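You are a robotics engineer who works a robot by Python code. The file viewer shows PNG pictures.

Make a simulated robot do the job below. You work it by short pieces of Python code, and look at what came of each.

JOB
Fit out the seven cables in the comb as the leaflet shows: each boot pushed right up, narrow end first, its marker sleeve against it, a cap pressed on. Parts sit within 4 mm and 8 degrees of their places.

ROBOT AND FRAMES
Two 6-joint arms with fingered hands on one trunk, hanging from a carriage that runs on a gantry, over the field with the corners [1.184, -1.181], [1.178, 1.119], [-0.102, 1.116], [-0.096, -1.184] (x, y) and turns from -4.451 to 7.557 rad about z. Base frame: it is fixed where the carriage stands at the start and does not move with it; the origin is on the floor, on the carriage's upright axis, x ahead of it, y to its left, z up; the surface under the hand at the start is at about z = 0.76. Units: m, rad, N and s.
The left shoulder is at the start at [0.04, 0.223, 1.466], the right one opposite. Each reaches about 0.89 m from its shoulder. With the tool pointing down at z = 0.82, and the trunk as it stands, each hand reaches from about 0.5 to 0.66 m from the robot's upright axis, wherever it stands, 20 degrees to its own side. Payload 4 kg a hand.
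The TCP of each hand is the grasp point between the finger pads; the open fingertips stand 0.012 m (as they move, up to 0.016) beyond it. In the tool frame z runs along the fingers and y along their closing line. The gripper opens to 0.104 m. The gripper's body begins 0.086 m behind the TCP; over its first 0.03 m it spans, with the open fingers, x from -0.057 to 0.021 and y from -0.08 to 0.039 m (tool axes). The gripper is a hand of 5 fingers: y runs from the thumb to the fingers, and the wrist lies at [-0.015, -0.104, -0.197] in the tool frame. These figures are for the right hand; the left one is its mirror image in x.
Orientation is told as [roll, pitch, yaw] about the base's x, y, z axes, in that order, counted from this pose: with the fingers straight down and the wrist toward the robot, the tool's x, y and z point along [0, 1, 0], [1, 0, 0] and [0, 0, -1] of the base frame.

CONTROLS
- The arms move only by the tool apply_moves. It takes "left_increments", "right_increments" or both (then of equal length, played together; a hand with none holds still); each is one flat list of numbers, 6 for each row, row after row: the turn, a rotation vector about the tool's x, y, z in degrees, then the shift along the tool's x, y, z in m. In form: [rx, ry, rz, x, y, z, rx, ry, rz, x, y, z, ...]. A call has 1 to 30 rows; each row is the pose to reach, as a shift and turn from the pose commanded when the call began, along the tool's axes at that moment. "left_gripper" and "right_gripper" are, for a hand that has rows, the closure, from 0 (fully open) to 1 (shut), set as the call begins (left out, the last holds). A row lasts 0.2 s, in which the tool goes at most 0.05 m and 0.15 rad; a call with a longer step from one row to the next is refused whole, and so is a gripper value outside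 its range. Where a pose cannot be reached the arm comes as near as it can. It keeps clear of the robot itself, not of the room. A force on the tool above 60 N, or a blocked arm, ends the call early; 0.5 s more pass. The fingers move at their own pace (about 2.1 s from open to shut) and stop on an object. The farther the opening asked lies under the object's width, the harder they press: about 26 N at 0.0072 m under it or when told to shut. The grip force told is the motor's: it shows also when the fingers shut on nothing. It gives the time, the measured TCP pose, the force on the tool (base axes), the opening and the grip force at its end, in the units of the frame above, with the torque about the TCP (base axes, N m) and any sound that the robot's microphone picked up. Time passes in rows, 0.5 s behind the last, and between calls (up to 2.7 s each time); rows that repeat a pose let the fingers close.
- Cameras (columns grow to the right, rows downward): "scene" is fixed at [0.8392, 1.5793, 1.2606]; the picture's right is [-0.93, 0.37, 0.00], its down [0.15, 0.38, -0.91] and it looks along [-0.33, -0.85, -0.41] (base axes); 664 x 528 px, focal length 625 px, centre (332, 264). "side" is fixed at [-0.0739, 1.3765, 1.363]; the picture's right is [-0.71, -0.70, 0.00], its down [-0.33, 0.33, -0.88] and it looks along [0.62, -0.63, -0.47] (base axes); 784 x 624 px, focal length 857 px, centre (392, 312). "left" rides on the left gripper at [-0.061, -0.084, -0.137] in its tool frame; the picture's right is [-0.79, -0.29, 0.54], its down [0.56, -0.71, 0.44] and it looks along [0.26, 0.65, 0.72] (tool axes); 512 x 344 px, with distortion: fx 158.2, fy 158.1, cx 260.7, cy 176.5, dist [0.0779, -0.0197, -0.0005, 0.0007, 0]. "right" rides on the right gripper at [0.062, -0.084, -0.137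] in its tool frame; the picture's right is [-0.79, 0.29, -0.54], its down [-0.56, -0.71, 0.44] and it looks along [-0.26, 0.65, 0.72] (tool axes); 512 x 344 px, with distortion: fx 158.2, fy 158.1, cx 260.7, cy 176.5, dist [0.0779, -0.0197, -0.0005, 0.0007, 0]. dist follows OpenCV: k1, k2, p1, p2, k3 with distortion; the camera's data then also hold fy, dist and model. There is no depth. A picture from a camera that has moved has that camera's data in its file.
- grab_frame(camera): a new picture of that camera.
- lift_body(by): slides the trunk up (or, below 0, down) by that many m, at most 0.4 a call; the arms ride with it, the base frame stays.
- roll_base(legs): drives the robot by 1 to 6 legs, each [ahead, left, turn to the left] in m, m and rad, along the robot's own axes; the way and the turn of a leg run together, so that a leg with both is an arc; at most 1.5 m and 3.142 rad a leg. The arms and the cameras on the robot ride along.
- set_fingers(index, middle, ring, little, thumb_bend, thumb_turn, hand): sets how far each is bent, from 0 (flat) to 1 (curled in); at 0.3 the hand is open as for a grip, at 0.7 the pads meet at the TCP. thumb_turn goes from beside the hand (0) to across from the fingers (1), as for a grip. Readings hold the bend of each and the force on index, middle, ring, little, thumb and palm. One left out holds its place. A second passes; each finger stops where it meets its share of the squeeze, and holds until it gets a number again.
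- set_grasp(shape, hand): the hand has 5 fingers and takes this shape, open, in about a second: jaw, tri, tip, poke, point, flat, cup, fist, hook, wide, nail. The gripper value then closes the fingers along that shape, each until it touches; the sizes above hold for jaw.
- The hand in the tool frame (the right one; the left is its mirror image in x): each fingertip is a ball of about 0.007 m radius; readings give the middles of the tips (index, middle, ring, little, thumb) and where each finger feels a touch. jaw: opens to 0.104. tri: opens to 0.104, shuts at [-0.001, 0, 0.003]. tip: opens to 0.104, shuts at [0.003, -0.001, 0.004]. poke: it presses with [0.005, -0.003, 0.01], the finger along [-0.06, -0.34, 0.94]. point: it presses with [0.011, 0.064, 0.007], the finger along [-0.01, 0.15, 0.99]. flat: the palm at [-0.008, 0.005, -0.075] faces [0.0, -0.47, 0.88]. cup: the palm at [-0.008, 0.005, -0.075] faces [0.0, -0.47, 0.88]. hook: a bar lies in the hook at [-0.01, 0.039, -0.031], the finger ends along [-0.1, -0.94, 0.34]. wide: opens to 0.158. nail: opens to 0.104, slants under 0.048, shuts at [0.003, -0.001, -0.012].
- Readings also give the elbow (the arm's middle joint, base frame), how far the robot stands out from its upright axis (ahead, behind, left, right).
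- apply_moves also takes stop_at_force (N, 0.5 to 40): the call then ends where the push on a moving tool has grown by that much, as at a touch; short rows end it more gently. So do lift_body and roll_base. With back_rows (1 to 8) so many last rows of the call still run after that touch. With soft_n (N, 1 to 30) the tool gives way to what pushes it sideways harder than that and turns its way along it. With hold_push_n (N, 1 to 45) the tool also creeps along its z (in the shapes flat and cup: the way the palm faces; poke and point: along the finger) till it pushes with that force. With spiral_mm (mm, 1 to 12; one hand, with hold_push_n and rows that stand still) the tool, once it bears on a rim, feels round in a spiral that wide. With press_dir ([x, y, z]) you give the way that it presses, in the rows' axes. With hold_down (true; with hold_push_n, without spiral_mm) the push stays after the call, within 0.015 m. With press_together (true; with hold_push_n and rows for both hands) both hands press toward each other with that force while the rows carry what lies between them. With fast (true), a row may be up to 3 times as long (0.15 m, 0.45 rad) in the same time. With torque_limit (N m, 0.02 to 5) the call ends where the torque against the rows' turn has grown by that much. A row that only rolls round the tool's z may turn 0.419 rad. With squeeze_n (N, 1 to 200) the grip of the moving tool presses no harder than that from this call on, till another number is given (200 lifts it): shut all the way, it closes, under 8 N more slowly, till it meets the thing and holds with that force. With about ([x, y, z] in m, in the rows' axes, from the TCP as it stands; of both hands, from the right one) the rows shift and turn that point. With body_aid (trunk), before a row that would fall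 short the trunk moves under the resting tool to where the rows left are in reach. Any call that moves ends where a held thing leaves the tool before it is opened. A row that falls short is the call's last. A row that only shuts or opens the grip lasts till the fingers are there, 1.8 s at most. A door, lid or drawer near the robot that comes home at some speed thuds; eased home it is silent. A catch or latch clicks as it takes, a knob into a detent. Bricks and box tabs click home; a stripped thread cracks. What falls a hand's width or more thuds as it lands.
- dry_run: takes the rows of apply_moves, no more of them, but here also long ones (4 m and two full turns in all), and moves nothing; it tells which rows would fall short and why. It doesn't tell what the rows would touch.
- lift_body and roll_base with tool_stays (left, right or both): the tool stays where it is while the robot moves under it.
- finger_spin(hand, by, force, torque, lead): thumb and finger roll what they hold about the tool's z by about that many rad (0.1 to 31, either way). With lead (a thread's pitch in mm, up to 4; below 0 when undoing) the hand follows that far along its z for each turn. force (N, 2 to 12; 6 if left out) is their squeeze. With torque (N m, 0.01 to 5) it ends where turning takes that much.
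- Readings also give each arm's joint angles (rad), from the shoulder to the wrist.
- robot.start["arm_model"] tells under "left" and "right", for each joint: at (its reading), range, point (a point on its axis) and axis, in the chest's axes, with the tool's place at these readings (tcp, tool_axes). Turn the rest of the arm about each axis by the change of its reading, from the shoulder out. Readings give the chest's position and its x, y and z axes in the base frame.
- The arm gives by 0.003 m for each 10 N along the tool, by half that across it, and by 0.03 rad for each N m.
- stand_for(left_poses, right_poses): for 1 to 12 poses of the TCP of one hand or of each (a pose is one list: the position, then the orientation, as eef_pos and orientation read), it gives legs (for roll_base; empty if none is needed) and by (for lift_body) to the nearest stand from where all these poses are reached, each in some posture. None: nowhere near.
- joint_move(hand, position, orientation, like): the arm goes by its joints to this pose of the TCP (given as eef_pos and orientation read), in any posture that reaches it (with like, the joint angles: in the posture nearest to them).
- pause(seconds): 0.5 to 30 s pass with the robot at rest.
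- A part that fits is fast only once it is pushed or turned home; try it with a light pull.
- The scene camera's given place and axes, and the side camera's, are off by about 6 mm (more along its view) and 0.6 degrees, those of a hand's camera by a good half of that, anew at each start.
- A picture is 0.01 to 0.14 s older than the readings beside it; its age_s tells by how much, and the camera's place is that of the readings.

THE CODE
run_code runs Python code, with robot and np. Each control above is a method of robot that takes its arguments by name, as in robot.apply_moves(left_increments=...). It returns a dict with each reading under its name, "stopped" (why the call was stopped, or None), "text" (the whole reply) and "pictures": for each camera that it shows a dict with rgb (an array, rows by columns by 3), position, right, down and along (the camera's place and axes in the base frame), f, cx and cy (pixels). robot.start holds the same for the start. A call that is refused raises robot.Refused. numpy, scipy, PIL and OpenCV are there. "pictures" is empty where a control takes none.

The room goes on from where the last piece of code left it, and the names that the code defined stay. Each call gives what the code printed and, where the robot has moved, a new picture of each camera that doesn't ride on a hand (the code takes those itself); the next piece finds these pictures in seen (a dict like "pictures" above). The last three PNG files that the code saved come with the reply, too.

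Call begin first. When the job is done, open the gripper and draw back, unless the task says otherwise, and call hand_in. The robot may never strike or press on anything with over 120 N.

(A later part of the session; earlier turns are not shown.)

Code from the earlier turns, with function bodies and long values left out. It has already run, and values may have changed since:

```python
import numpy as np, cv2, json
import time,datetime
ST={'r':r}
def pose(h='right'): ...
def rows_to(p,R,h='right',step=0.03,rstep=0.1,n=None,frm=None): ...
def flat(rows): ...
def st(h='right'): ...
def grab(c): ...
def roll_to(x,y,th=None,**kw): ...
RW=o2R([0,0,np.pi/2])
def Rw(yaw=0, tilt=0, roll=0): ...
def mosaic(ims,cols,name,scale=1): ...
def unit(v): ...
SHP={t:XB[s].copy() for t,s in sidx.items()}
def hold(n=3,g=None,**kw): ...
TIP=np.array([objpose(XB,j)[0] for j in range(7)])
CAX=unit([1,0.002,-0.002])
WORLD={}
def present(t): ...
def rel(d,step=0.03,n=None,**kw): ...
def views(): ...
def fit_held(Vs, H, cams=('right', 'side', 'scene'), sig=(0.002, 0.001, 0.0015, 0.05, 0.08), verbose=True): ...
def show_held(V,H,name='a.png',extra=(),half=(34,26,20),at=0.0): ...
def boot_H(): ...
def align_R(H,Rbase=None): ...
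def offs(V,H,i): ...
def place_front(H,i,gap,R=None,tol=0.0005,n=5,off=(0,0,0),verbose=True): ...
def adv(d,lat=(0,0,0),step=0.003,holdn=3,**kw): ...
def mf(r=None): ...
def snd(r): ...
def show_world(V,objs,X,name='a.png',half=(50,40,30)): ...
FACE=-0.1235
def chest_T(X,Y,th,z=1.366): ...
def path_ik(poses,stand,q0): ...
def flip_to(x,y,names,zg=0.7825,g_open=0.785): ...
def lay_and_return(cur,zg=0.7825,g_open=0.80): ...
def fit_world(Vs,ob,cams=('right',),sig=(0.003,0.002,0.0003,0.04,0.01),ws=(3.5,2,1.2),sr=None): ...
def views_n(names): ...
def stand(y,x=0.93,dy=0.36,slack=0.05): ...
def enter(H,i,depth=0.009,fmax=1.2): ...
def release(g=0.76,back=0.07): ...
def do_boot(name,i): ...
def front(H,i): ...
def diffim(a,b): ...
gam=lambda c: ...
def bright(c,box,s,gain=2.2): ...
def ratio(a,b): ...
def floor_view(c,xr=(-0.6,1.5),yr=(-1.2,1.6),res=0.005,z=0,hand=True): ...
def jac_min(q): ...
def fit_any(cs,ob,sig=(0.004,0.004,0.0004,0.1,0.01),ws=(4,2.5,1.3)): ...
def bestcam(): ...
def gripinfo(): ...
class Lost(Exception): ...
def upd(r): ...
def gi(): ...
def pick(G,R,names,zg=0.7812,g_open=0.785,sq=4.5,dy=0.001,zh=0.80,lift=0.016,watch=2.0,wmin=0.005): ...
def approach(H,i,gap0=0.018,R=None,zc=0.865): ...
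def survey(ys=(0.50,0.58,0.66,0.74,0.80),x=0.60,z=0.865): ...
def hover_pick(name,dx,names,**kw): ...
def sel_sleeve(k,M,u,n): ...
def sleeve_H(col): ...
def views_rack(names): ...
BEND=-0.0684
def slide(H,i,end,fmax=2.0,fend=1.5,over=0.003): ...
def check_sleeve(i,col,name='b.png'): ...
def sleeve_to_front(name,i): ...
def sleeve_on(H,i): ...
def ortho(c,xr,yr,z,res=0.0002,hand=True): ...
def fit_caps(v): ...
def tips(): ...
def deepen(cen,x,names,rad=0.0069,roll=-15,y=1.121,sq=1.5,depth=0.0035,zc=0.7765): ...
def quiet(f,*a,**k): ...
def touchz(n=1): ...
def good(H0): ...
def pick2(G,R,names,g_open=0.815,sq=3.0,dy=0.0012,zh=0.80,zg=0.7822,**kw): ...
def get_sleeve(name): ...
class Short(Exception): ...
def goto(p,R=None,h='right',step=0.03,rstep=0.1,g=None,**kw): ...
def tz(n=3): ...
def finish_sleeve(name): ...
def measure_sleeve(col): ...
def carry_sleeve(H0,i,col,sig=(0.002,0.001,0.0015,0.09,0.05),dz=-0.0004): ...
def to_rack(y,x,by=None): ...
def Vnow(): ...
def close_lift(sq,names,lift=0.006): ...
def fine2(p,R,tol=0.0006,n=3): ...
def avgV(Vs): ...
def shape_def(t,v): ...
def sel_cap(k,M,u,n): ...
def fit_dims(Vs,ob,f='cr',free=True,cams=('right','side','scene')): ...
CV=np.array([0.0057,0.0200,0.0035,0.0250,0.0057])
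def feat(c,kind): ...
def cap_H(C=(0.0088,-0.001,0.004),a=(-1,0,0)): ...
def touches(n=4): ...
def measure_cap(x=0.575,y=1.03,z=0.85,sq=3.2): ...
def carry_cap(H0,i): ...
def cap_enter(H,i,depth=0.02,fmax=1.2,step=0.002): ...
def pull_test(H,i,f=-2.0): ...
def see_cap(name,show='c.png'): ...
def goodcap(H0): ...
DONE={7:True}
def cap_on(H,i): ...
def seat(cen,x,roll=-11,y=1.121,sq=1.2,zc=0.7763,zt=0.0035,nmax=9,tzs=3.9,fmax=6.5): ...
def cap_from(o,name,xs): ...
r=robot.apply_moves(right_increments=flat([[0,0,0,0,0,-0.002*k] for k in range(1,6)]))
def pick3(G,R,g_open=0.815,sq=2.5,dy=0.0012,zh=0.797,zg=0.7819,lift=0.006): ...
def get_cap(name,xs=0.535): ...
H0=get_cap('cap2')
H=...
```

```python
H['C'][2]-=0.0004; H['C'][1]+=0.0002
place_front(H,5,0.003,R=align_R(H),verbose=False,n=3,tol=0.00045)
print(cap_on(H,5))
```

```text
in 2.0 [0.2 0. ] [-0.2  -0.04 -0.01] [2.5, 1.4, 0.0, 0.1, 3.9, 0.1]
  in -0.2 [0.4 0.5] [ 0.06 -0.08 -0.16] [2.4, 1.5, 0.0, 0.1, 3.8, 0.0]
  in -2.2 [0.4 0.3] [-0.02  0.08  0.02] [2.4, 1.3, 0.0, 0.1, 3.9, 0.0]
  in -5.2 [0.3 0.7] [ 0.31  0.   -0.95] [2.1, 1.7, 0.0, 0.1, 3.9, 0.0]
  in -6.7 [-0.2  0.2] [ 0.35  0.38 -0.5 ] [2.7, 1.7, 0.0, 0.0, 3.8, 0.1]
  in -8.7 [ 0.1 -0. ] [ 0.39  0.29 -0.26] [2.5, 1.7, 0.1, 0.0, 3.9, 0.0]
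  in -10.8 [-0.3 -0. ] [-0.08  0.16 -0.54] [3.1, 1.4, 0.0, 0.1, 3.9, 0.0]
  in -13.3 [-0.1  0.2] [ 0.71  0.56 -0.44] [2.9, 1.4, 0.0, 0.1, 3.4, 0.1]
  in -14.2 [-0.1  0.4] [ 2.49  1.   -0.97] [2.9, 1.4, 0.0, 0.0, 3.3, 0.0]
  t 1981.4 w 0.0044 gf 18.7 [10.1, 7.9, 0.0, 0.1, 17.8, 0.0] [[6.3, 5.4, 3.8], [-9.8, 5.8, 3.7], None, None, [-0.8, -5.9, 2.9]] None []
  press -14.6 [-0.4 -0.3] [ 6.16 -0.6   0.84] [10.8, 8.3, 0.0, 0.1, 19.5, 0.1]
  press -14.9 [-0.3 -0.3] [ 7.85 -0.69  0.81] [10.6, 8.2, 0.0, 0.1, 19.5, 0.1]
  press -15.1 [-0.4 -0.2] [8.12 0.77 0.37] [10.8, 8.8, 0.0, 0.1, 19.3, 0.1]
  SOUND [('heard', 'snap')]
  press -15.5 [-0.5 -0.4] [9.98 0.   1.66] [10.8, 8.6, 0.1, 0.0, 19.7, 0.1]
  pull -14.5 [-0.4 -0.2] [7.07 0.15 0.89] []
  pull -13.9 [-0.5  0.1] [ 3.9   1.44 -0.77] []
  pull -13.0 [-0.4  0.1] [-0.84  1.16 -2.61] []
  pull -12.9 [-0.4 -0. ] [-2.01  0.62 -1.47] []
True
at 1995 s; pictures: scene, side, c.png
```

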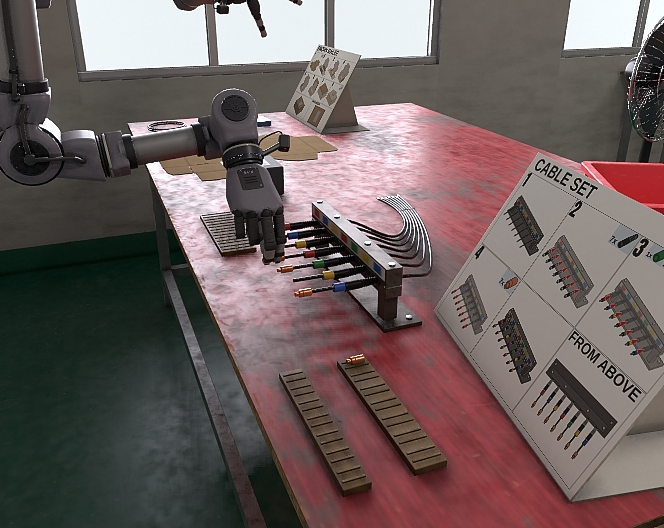

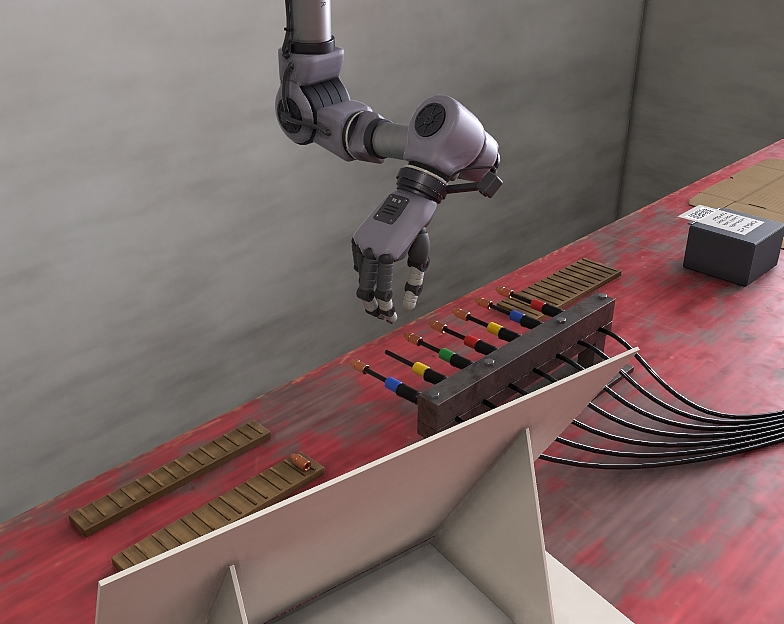

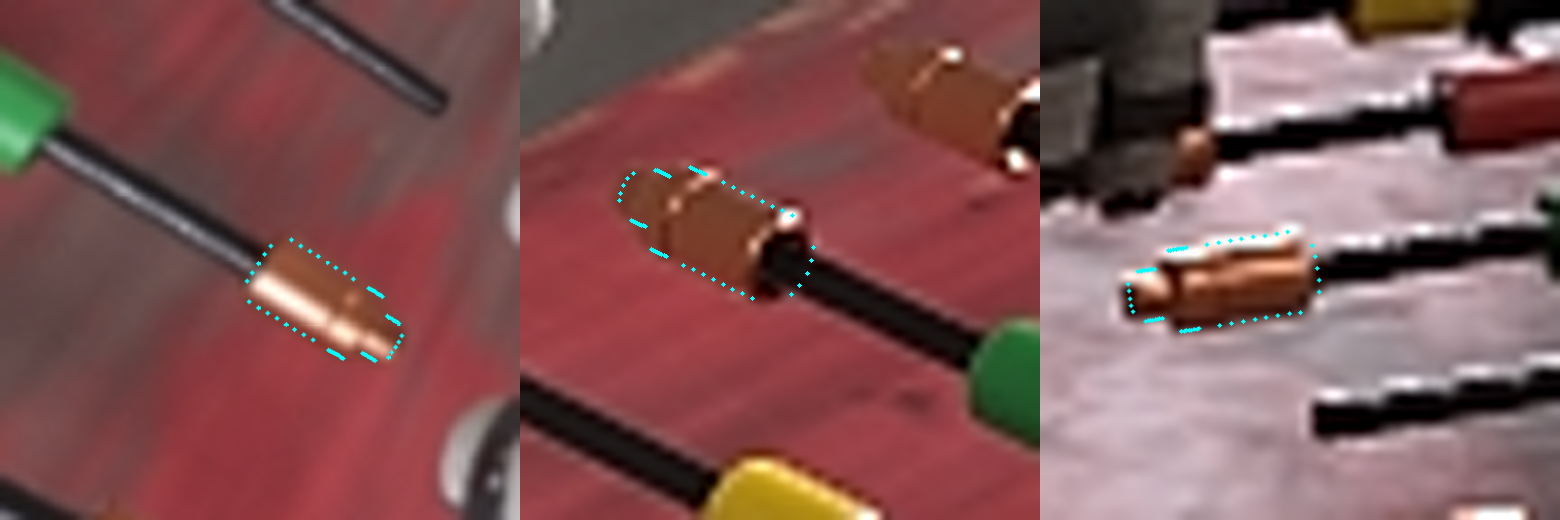

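```python
H=None
H0=get_cap('cap1'); print(goodcap(H0))
if goodcap(H0): H=carry_cap(H0,6)
```

```text
fit [0.5209 0.9077 0.7752] [0.9999 0.0065 0.0104] [0.0063 0.0212 0.0038 0.0257 0.0061] [('right', 36), ('side', 37), ('scene', 36)] 0.62
  hover err [ 2.  -0.9] [[7.3, 15.7, 3.9], [-9.9, 15.7, 4.0], [0.3, -17.3, 3.1]]
  down [0.531  0.9091 0.7829] [ 0.61 -0.1   2.16] [1.4, 0.8, 0.1, 0.1, 0.0, 0.1] [[7.3, 15.7, 3.9], [-10.2, 15.8, 4.3], [0.3, -17.3, 3.1]]
  t 2010.9 w 0.0056 gf 2.3 [1.1, 3.1, 0.0, 0.0, 4.2, 0.1] [[7.3, 5.7, 4.4], [-10.0, 7.8, 9.0], None, None, [1.0, -6.9, 6.8]] None []
  shut [0.5306 0.9088 0.7832] [ 0.   -0.09  3.08] [[6.6, 11.6, 4.4], [-9.8, 12.1, 4.2], [-0.6, -10.7, 4.0]]
  t 2012.5 w 0.0086 gf 2.6 [1.4, 1.7, 0.1, 0.0, 2.9, 0.0] [[7.2, 5.8, 5.1], [-9.4, 6.0, 3.4], None, None, [1.0, -5.6, 4.9]] None []
  seat 0 [0.535  1.1215 0.7791] [ 0.06 -0.12  0.69] touch z 4.9 [1.3, 1.0, 0.0, 0.0, 2.2, 0.0]
  seat 1 [0.5338 1.1208 0.7778] [0.04 0.16 1.64] touch z 4.2 [1.5, 1.1, 0.0, 0.0, 2.6, 0.0]
  seat 2 [0.5347 1.1206 0.777 ] [0.38 0.23 2.72] touch z 4.0 [1.2, 1.4, 0.0, 0.1, 3.1, 0.1]
  seat 3 [0.5347 1.1206 0.777 ] [0.55 0.25 2.97] touch z 3.8 [1.2, 1.3, 0.1, 0.0, 3.1, 0.0]
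  t 2029.1 w 0.0067 gf 1.7 [1.5, 1.0, 0.0, 0.1, 2.5, 0.0] [[7.1, 7.3, 4.7], [-10.6, 6.3, 6.4], None, None, [0.1, -4.7, 4.8]] None []
  touch z 5.29
  seat 0 [0.5356 1.122  0.7786] [0.02 0.36 0.11] touch z 4.7 [0.9, 1.1, 0.0, 0.0, 2.0, 0.1]
  seat 1 [0.5356 1.1231 0.7776] [0.06 0.28 0.89] touch z 4.4 [1.0, 1.2, 0.0, 0.0, 2.5, 0.0]
  seat 2 [0.5353 1.1231 0.7775] [ 0.28 -0.13  2.33] touch z 3.9 [1.0, 0.9, 0.0, 0.0, 3.1, 0.1]
  seat 3 [0.5354 1.1214 0.7763] [0.61 0.05 2.78] touch z 3.6 [1.1, 0.9, 0.0, 0.0, 3.4, 0.1]
  t 2041.6 w 0.0079 gf 1.6 [1.4, 1.3, 0.1, 0.0, 2.6, 0.0] [[7.2, 7.5, 4.7], [-10.4, 6.4, 2.9], None, None, [0.6, -6.2, 3.8]] None []
  touch z 3.5
  t 2046.4 w 0.0072 gf 3.2 [2.1, 1.8, 0.0, 0.0, 3.9, 0.0] [[7.2, 6.7, 4.0], [-9.9, 6.1, 2.5], None, None, [-0.6, -5.2, 2.8]] None []
  touches [[6.9, 7.0, 4.1], [-9.6, 6.0, 2.8], [-0.7, -6.0, 3.2]]
  held C [8.7986 0.0234 4.769 ] a [-0.9988 -0.0463 -0.0174] grip [-0.1904 -0.3933  4.6124] n [('right', 6), ('side', 15), ('scene', 11)] med 0.32 sd [ 0.2999  0.1977  0.2783 25.9631 24.6634]
True
  t 2054.6 w 0.0072 gf 3.0 [2.1, 1.8, 0.1, 0.0, 3.9, 0.0] [[6.8, 7.1, 4.8], [-9.6, 5.7, 3.2], None, None, [-1.1, -5.9, 3.0]] None []
  held C [8.3549 0.0429 4.3526] a [-0.9988 -0.0444 -0.019 ] grip [-0.6346 -0.3565  4.1813] n [('right', 7), ('side', 11)] med 0.37 sd [ 0.3224  0.219   0.2624 25.6566 25.671 ]
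(np.float64(0.0034386708944243744), array([ 0.    , -0.0002,  0.0003]), array([-0.0001,  0.0009, -0.0333]))
at 2056 s; pictures: scene, side, c.png, a.png, b.png
```

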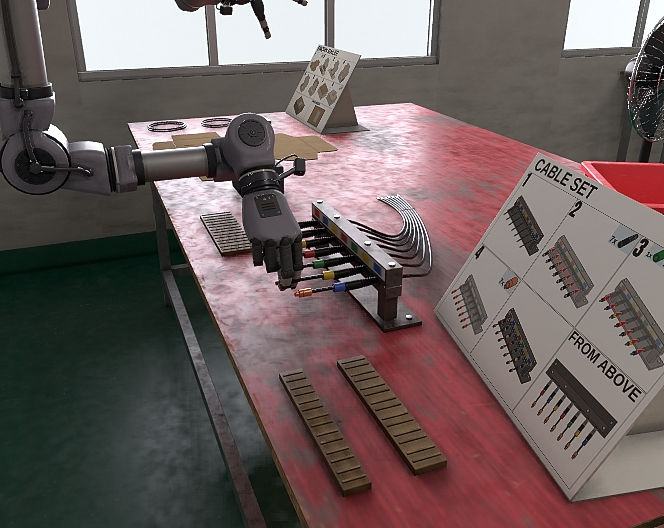

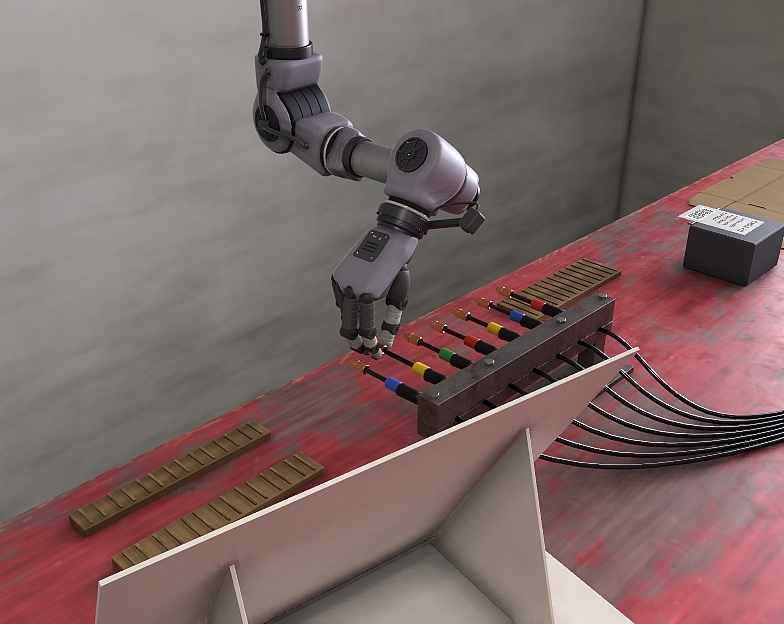

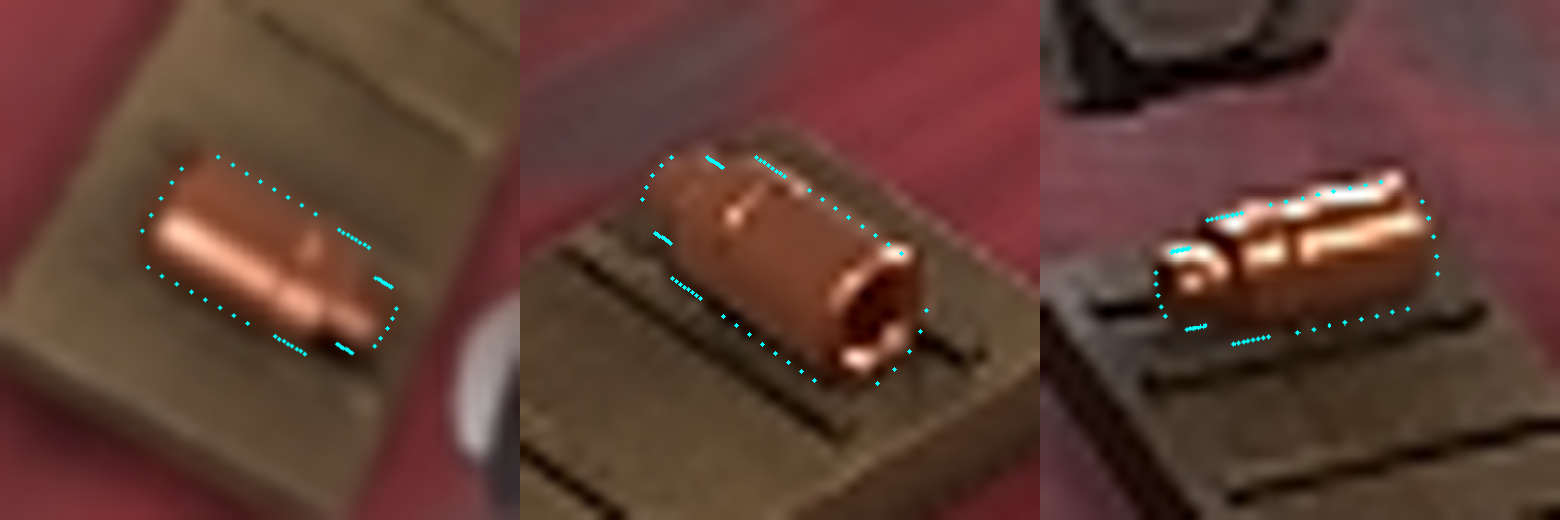

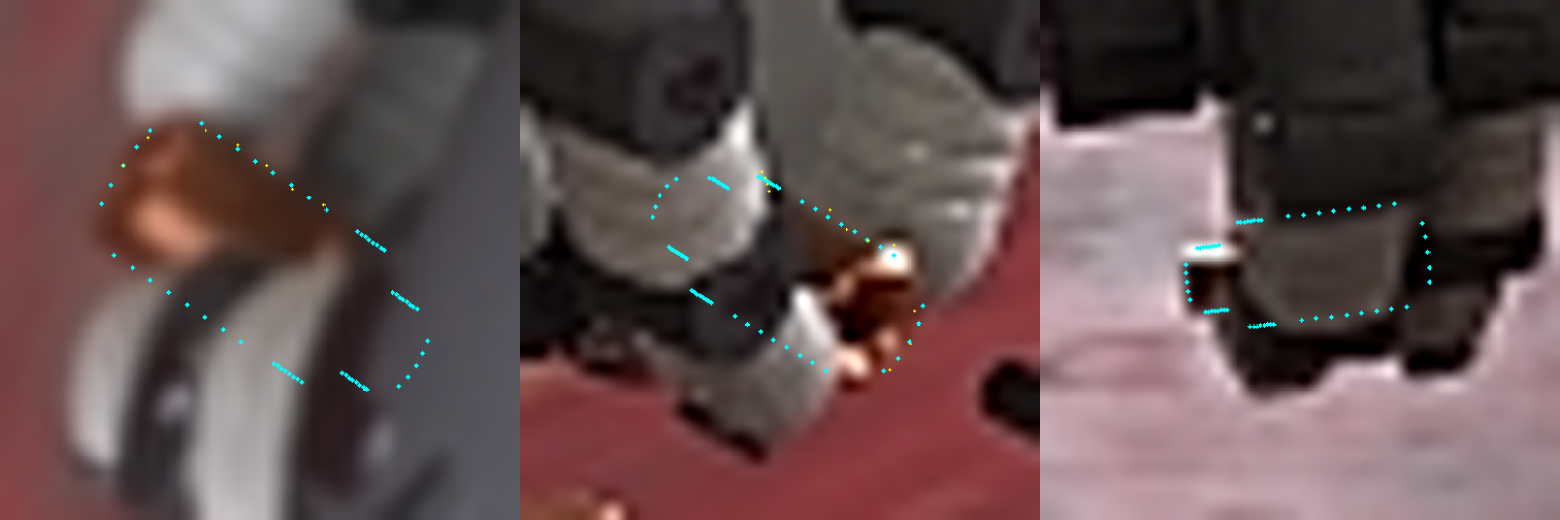

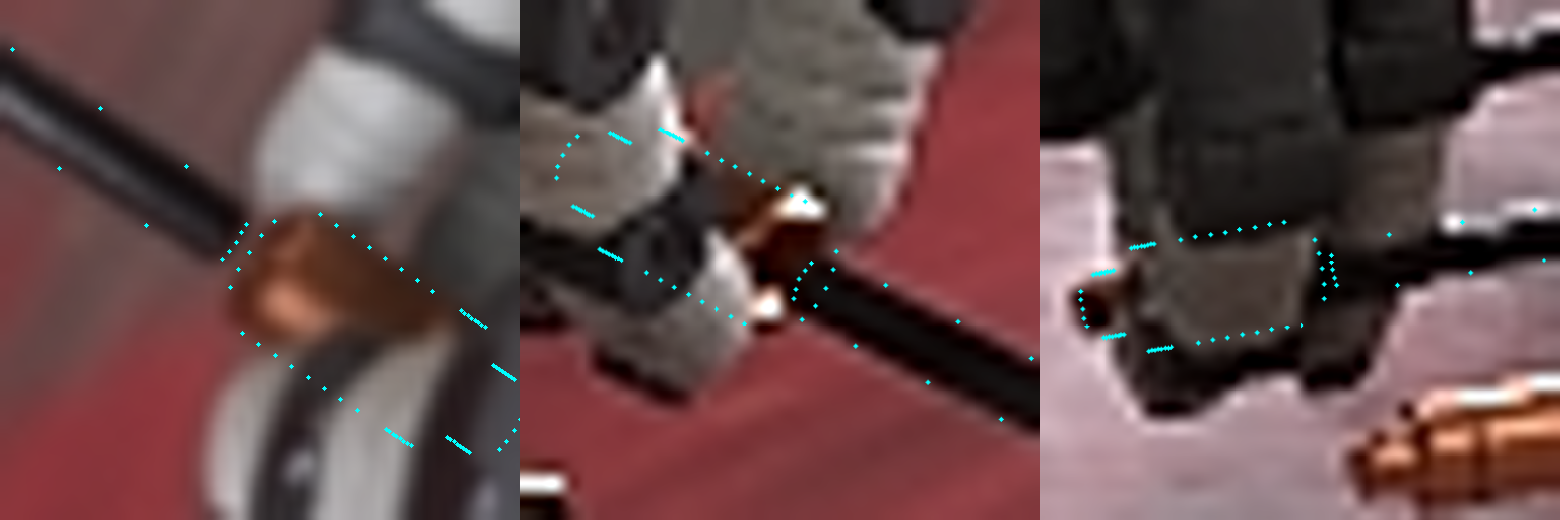

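```python
H['C'][2]-=0.0003
place_front(H,6,0.003,R=align_R(H),verbose=False,n=3,tol=0.00045)
print(cap_on(H,6), DONE)
```

```text
in 1.6 [-0.4  0.3] [ 0.04  0.02 -0.21] [2.1, 1.8, 0.0, 0.0, 3.8, 0.1]
  in 0.2 [0.7 0.1] [-0.08 -0.06 -0.3 ] [2.1, 1.9, 0.0, 0.0, 3.9, 0.0]
  in -3.1 [-0.4  0.1] [ 0.18  0.19 -0.65] [2.3, 1.8, 0.1, 0.1, 3.8, 0.1]
  in -5.6 [-0.2 -0.2] [0.17 0.37 0.23] [2.2, 1.9, 0.0, 0.1, 4.0, 0.1]
  in -7.3 [-0.3 -0.1] [0.28 0.17 0.39] [2.2, 1.8, 0.0, 0.1, 3.9, 0.0]
  in -9.3 [-0.3 -0.2] [0.29 0.18 0.12] [2.3, 1.9, 0.0, 0.0, 3.8, 0.1]
  in -11.7 [-0.3 -0.3] [ 0.23  0.71 -0.36] [2.3, 2.0, 0.0, 0.0, 3.8, 0.1]
  in -13.0 [ 0.2 -0.1] [ 0.04 -0.26  0.21] [2.0, 1.8, 0.1, 0.0, 4.1, 0.0]
  in -14.0 [-0.1 -0. ] [ 2.93  0.45 -0.58] [2.0, 2.1, 0.1, 0.0, 3.9, 0.1]
  t 2069.6 w 0.0058 gf 19.5 [9.9, 8.8, 0.1, 0.1, 19.0, 0.0] [[6.9, 7.3, 4.3], [-10.2, 5.6, 3.9], None, None, [-0.3, -4.7, 4.5]] None []
  press -14.1 [-0.2 -0.5] [ 5.19 -0.26  0.49] [10.1, 8.9, 0.0, 0.0, 19.1, 0.1]
  press -14.5 [-0.3 -0.5] [7.39 0.3  0.58] [10.2, 9.2, 0.0, 0.0, 18.9, 0.1]
  press -14.5 [-0.3 -0.6] [8.   0.45 0.45] [10.3, 9.2, 0.1, 0.0, 18.9, 0.0]
  SOUND [('heard', 'snap')]
  press -15.1 [-0.2 -1. ] [9.6  0.14 1.51] [9.9, 8.9, 0.1, 0.0, 19.1, 0.0]
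  pull -14.5 [-0.1 -0.9] [ 6.3  -0.11  0.68] []
  pull -13.7 [-0.2 -0.2] [3.7  0.45 1.14] []
  pull -12.9 [ 0.2 -0.6] [-0.2   0.61  0.15] []
  pull -12.8 [ 0.1 -0.6] [-2.15  1.03 -0.39] []
True {7: True, 1: True, 2: True, 3: True, 4: True, 5: True, 6: True}
at 2084 s; pictures: scene, side, c.png
```

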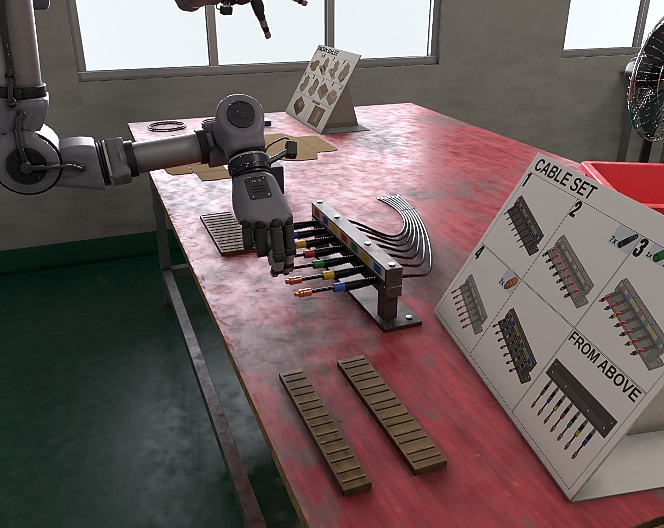

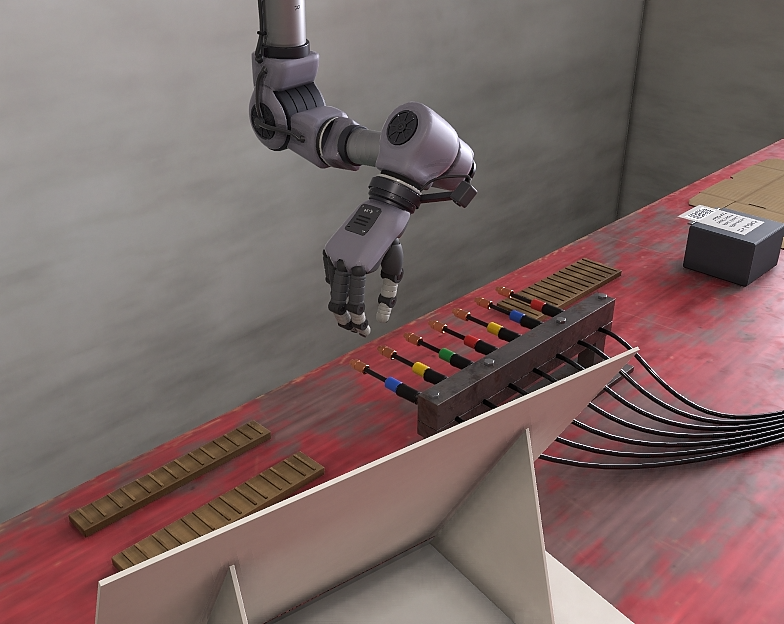

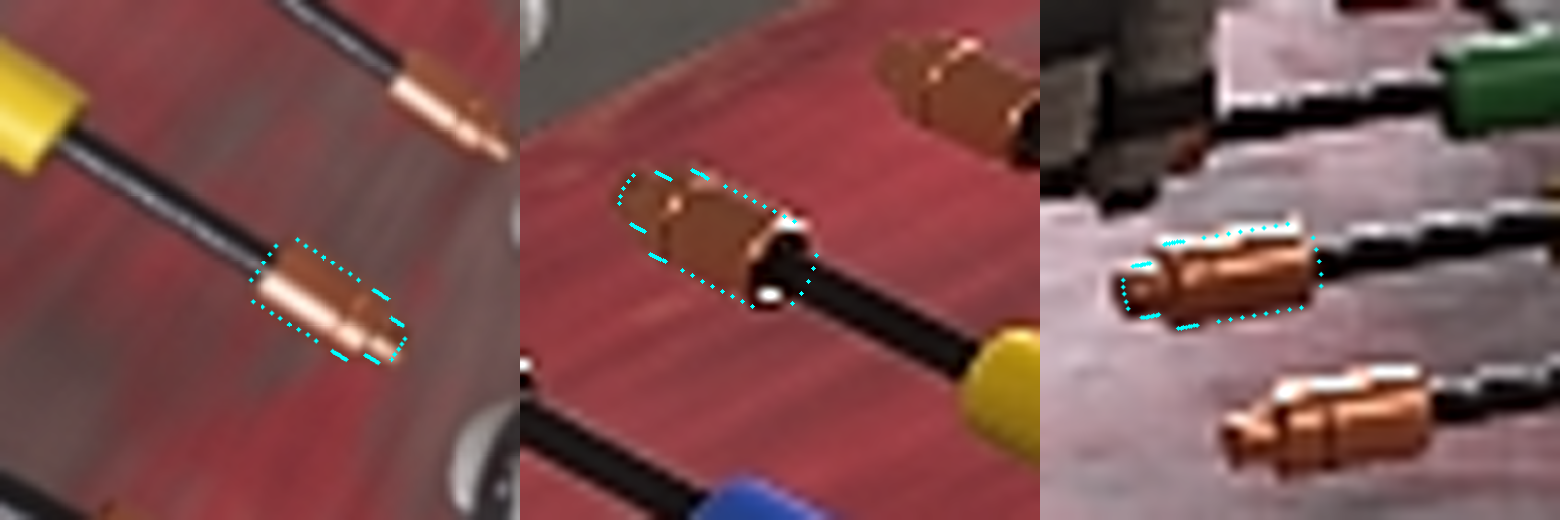

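```python
goto([0.62,0.74,0.875],RW)
VV=[];ims=[]
COLS=['r2','b','y','r2','g','y','b']
for i in (7,6,5,4,3,2,1):
    y=TIP[i-1][1]
    stand(y,slack=0.03); goto([0.592,y+0.012,0.872],RW); hold(3)
    V=avgV([views() for k in range(2)]); VV.append(V)
    ob=quiet(fit_world,[V],dict(t='sleeveF',v=SHP['sleeve'],C=TIP[i-1]+BEND*CAX-[0,0,0.0006],a=CAX.copy(),f=COLS[i-1],minc=8),cams=('right','side'),sig=(0.004,0.0007,0.0007,0.05,0.05),ws=(4,2.5,1.5))
    oc=quiet(fit_world,[V],dict(t='capF',v=CV,C=TIP[i-1]-0.013*CAX,a=CAX.copy(),f='cw',minc=3),cams=('right','side'),sig=(0.003,0.001,0.001,0.08,0.08),ws=(3,2,1.3))
    ang=lambda a: round(np.degrees(np.arccos(min(1,a@CAX))),1)
    print(i,'sleeve front',round((ob['C']-TIP[i-1])@CAX*1000,1),'ang',ang(ob['a']),'| cap mouth',round((oc['C']-TIP[i-1])@CAX*1000,1),'ang',ang(oc['a']))
    im=floor_view(V['right'],(0.43,0.59),(y-0.02,y+0.02),0.0002,0.8297,True); im=np.clip(im*1.7,0,255).astype(np.uint8)
    for s in (FACE,BEND,BEND+0.0178,-0.013):
        Y_=int((TIP[i-1][0]+s-0.43)/0.0002); cv2.line(im,(0,Y_),(40,Y_),(0,255,255),1); cv2.line(im,(160,Y_),(200,Y_),(0,255,255),1)
    ims.insert(0,im)
mosaic(ims,7,'a.png')
```

```text
7 sleeve front -66.5 ang 0.8 | cap mouth -11.2 ang 0.7
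6 sleeve front -67.9 ang 0.2 | cap mouth -12.6 ang 0.7
5 sleeve front -67.1 ang 0.7 | cap mouth -12.0 ang 0.5
4 sleeve front -68.9 ang 0.6 | cap mouth -12.9 ang 1.8
3 sleeve front -67.2 ang 1.0 | cap mouth -11.8 ang 0.4
2 sleeve front -67.2 ang 1.1 | cap mouth -11.5 ang 0.4
1 sleeve front -67.6 ang 0.2 | cap mouth -11.5 ang 0.4
at 2103 s; pictures: scene, side, a.png
```

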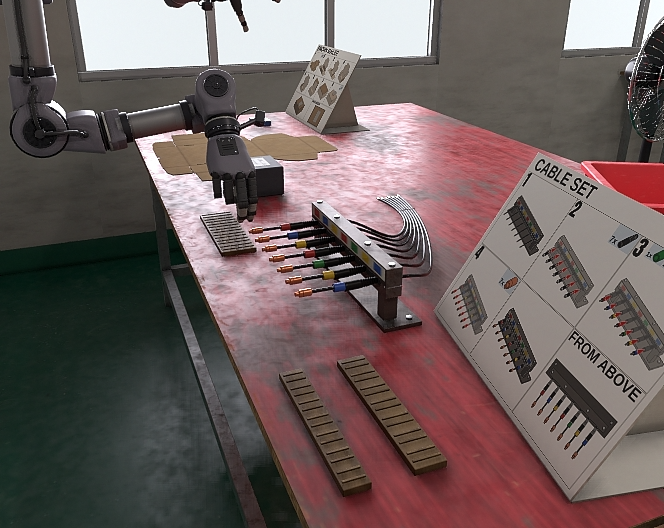

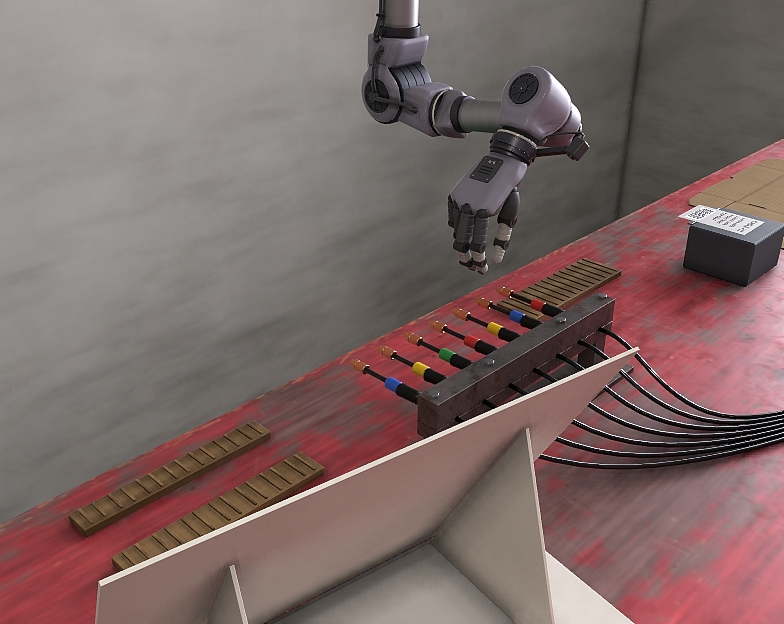

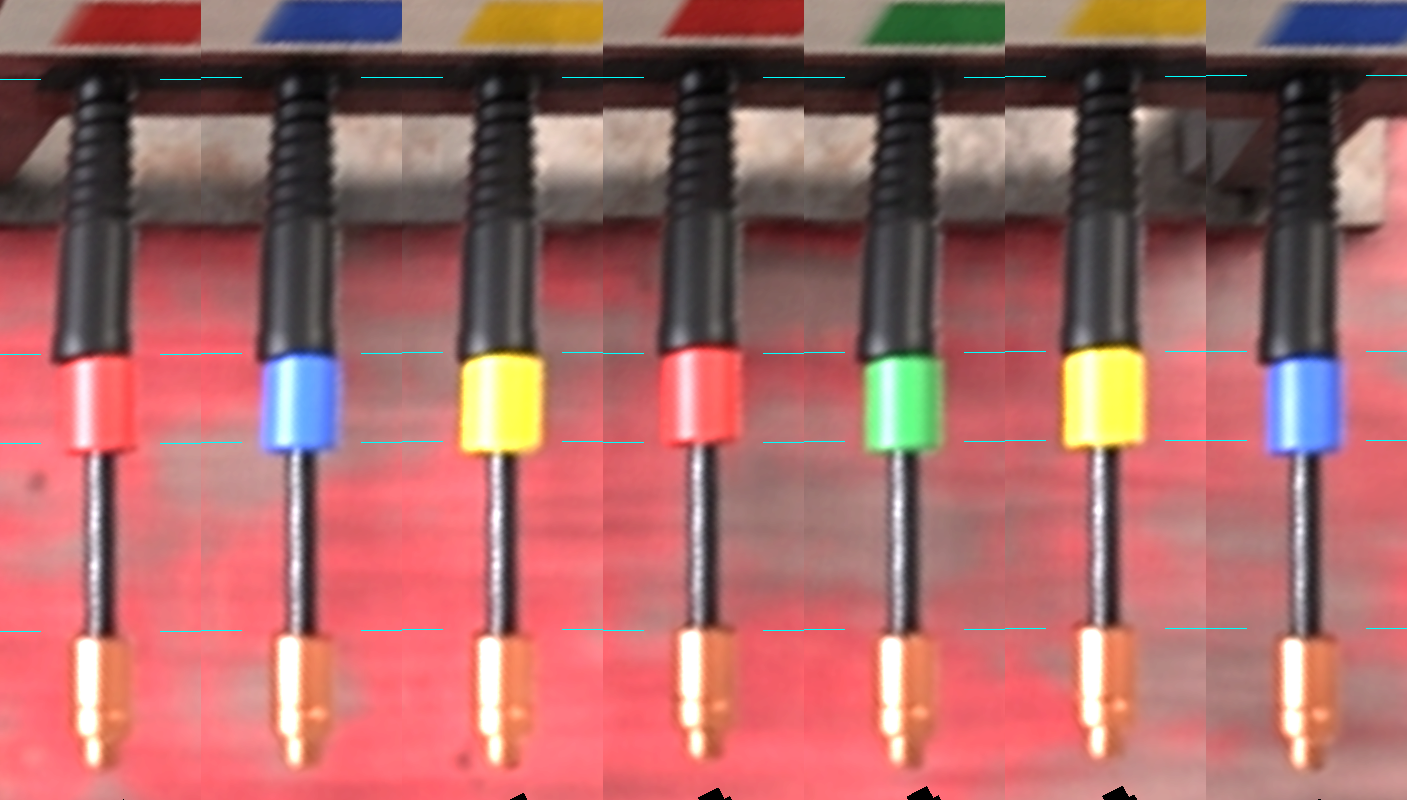

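```python
goto([0.62,0.52,0.95],RW); hold(8,g=0.0,squeeze_n=200)
roll_to(1.06,0.16); upd(robot.pause(seconds=3)); st(); st('left')
s0=robot.start['pictures']
mosaic([s0['scene']['rgb'],grab('scene')['rgb']],2,'a.png'); mosaic([s0['side']['rgb'],grab('side')['rgb']],2,'b.png')
print(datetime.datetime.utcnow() if hasattr(datetime,'datetime') else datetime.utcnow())
```

```text
t 2115.5 pos [0.7488, 0.5298, 0.95] ori [0.002, 0.0, 1.566] F [-0.3, 0.5, 0.3] [-0.03, 0.01, -0.13] w 0.0979 gf 0.1 ff [0.1, 0.0, 0.0, 0.0, 0.1, 0.0]
t 2115.5 pos [0.4695, -0.2157, 1.1775] ori [0.394, -0.724, 2.951] F [-0.3, 0.3, -0.3] [0.04, 0.0, -0.11] w 0.1039 gf 0.0 ff [0.0, 0.0, 0.0, 0.0, 0.0, 0.0]
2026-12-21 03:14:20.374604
at 2117 s; pictures: scene, side, a.png, b.png
```

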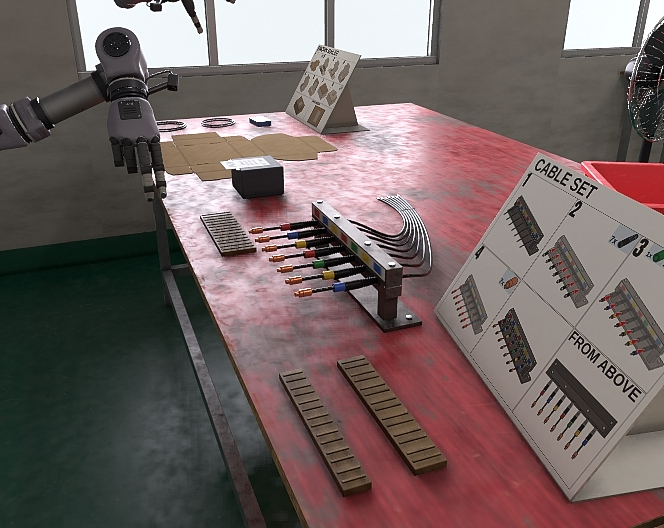

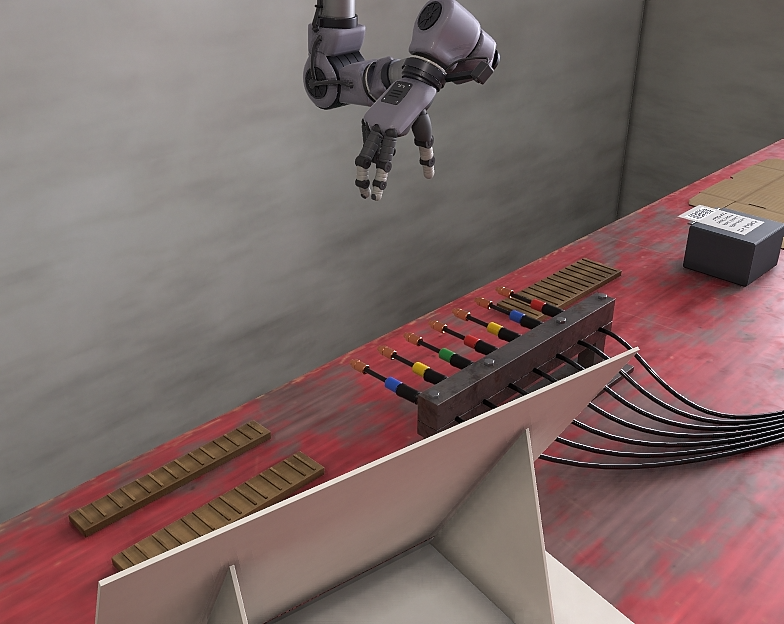

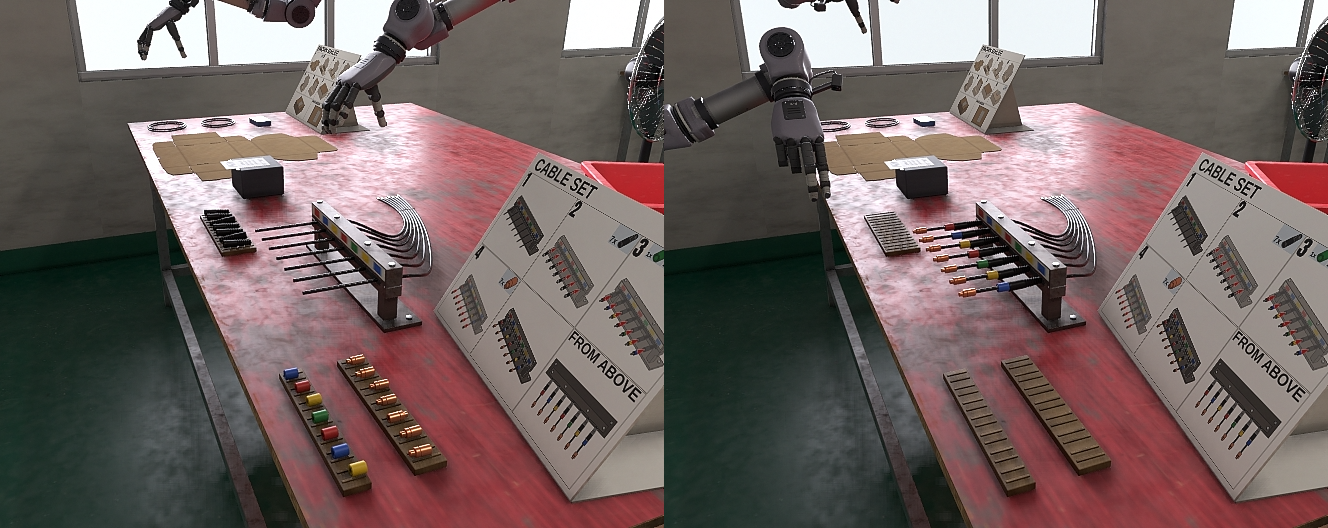

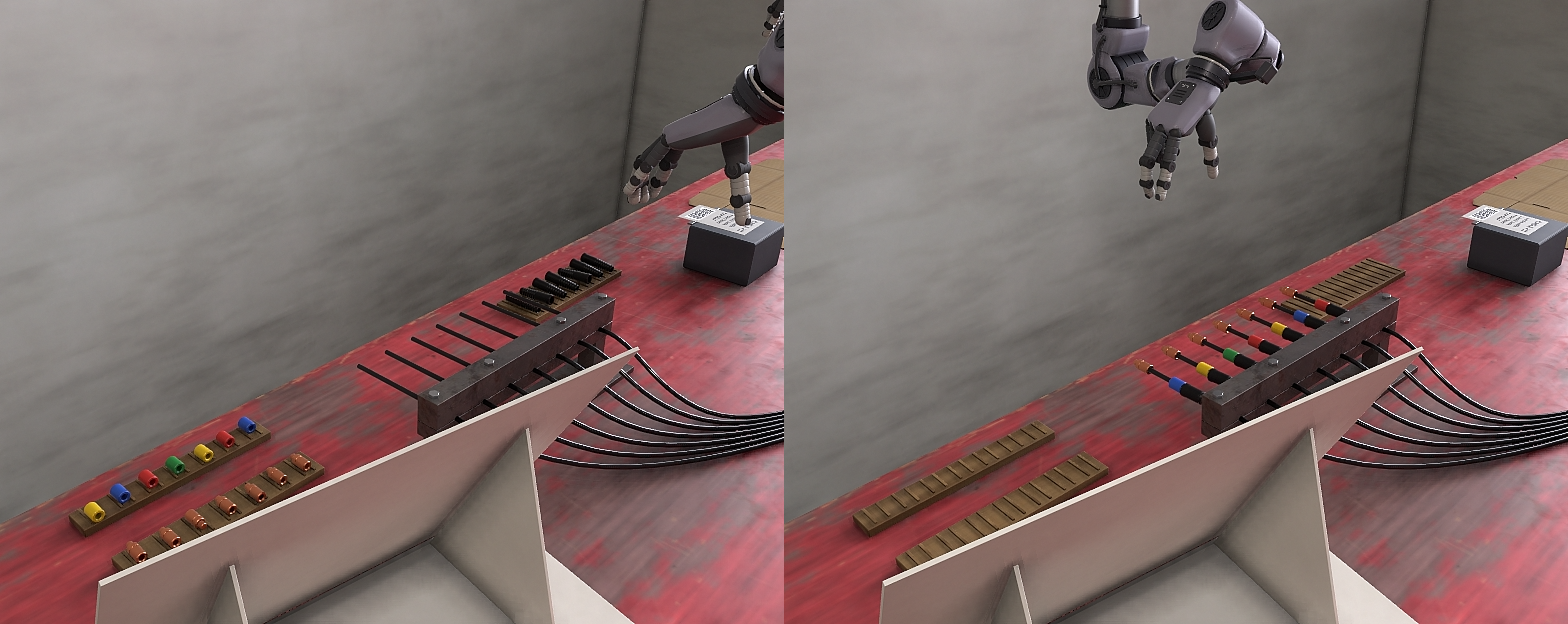

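Request:
hand_in()

```text
Handed in.
```

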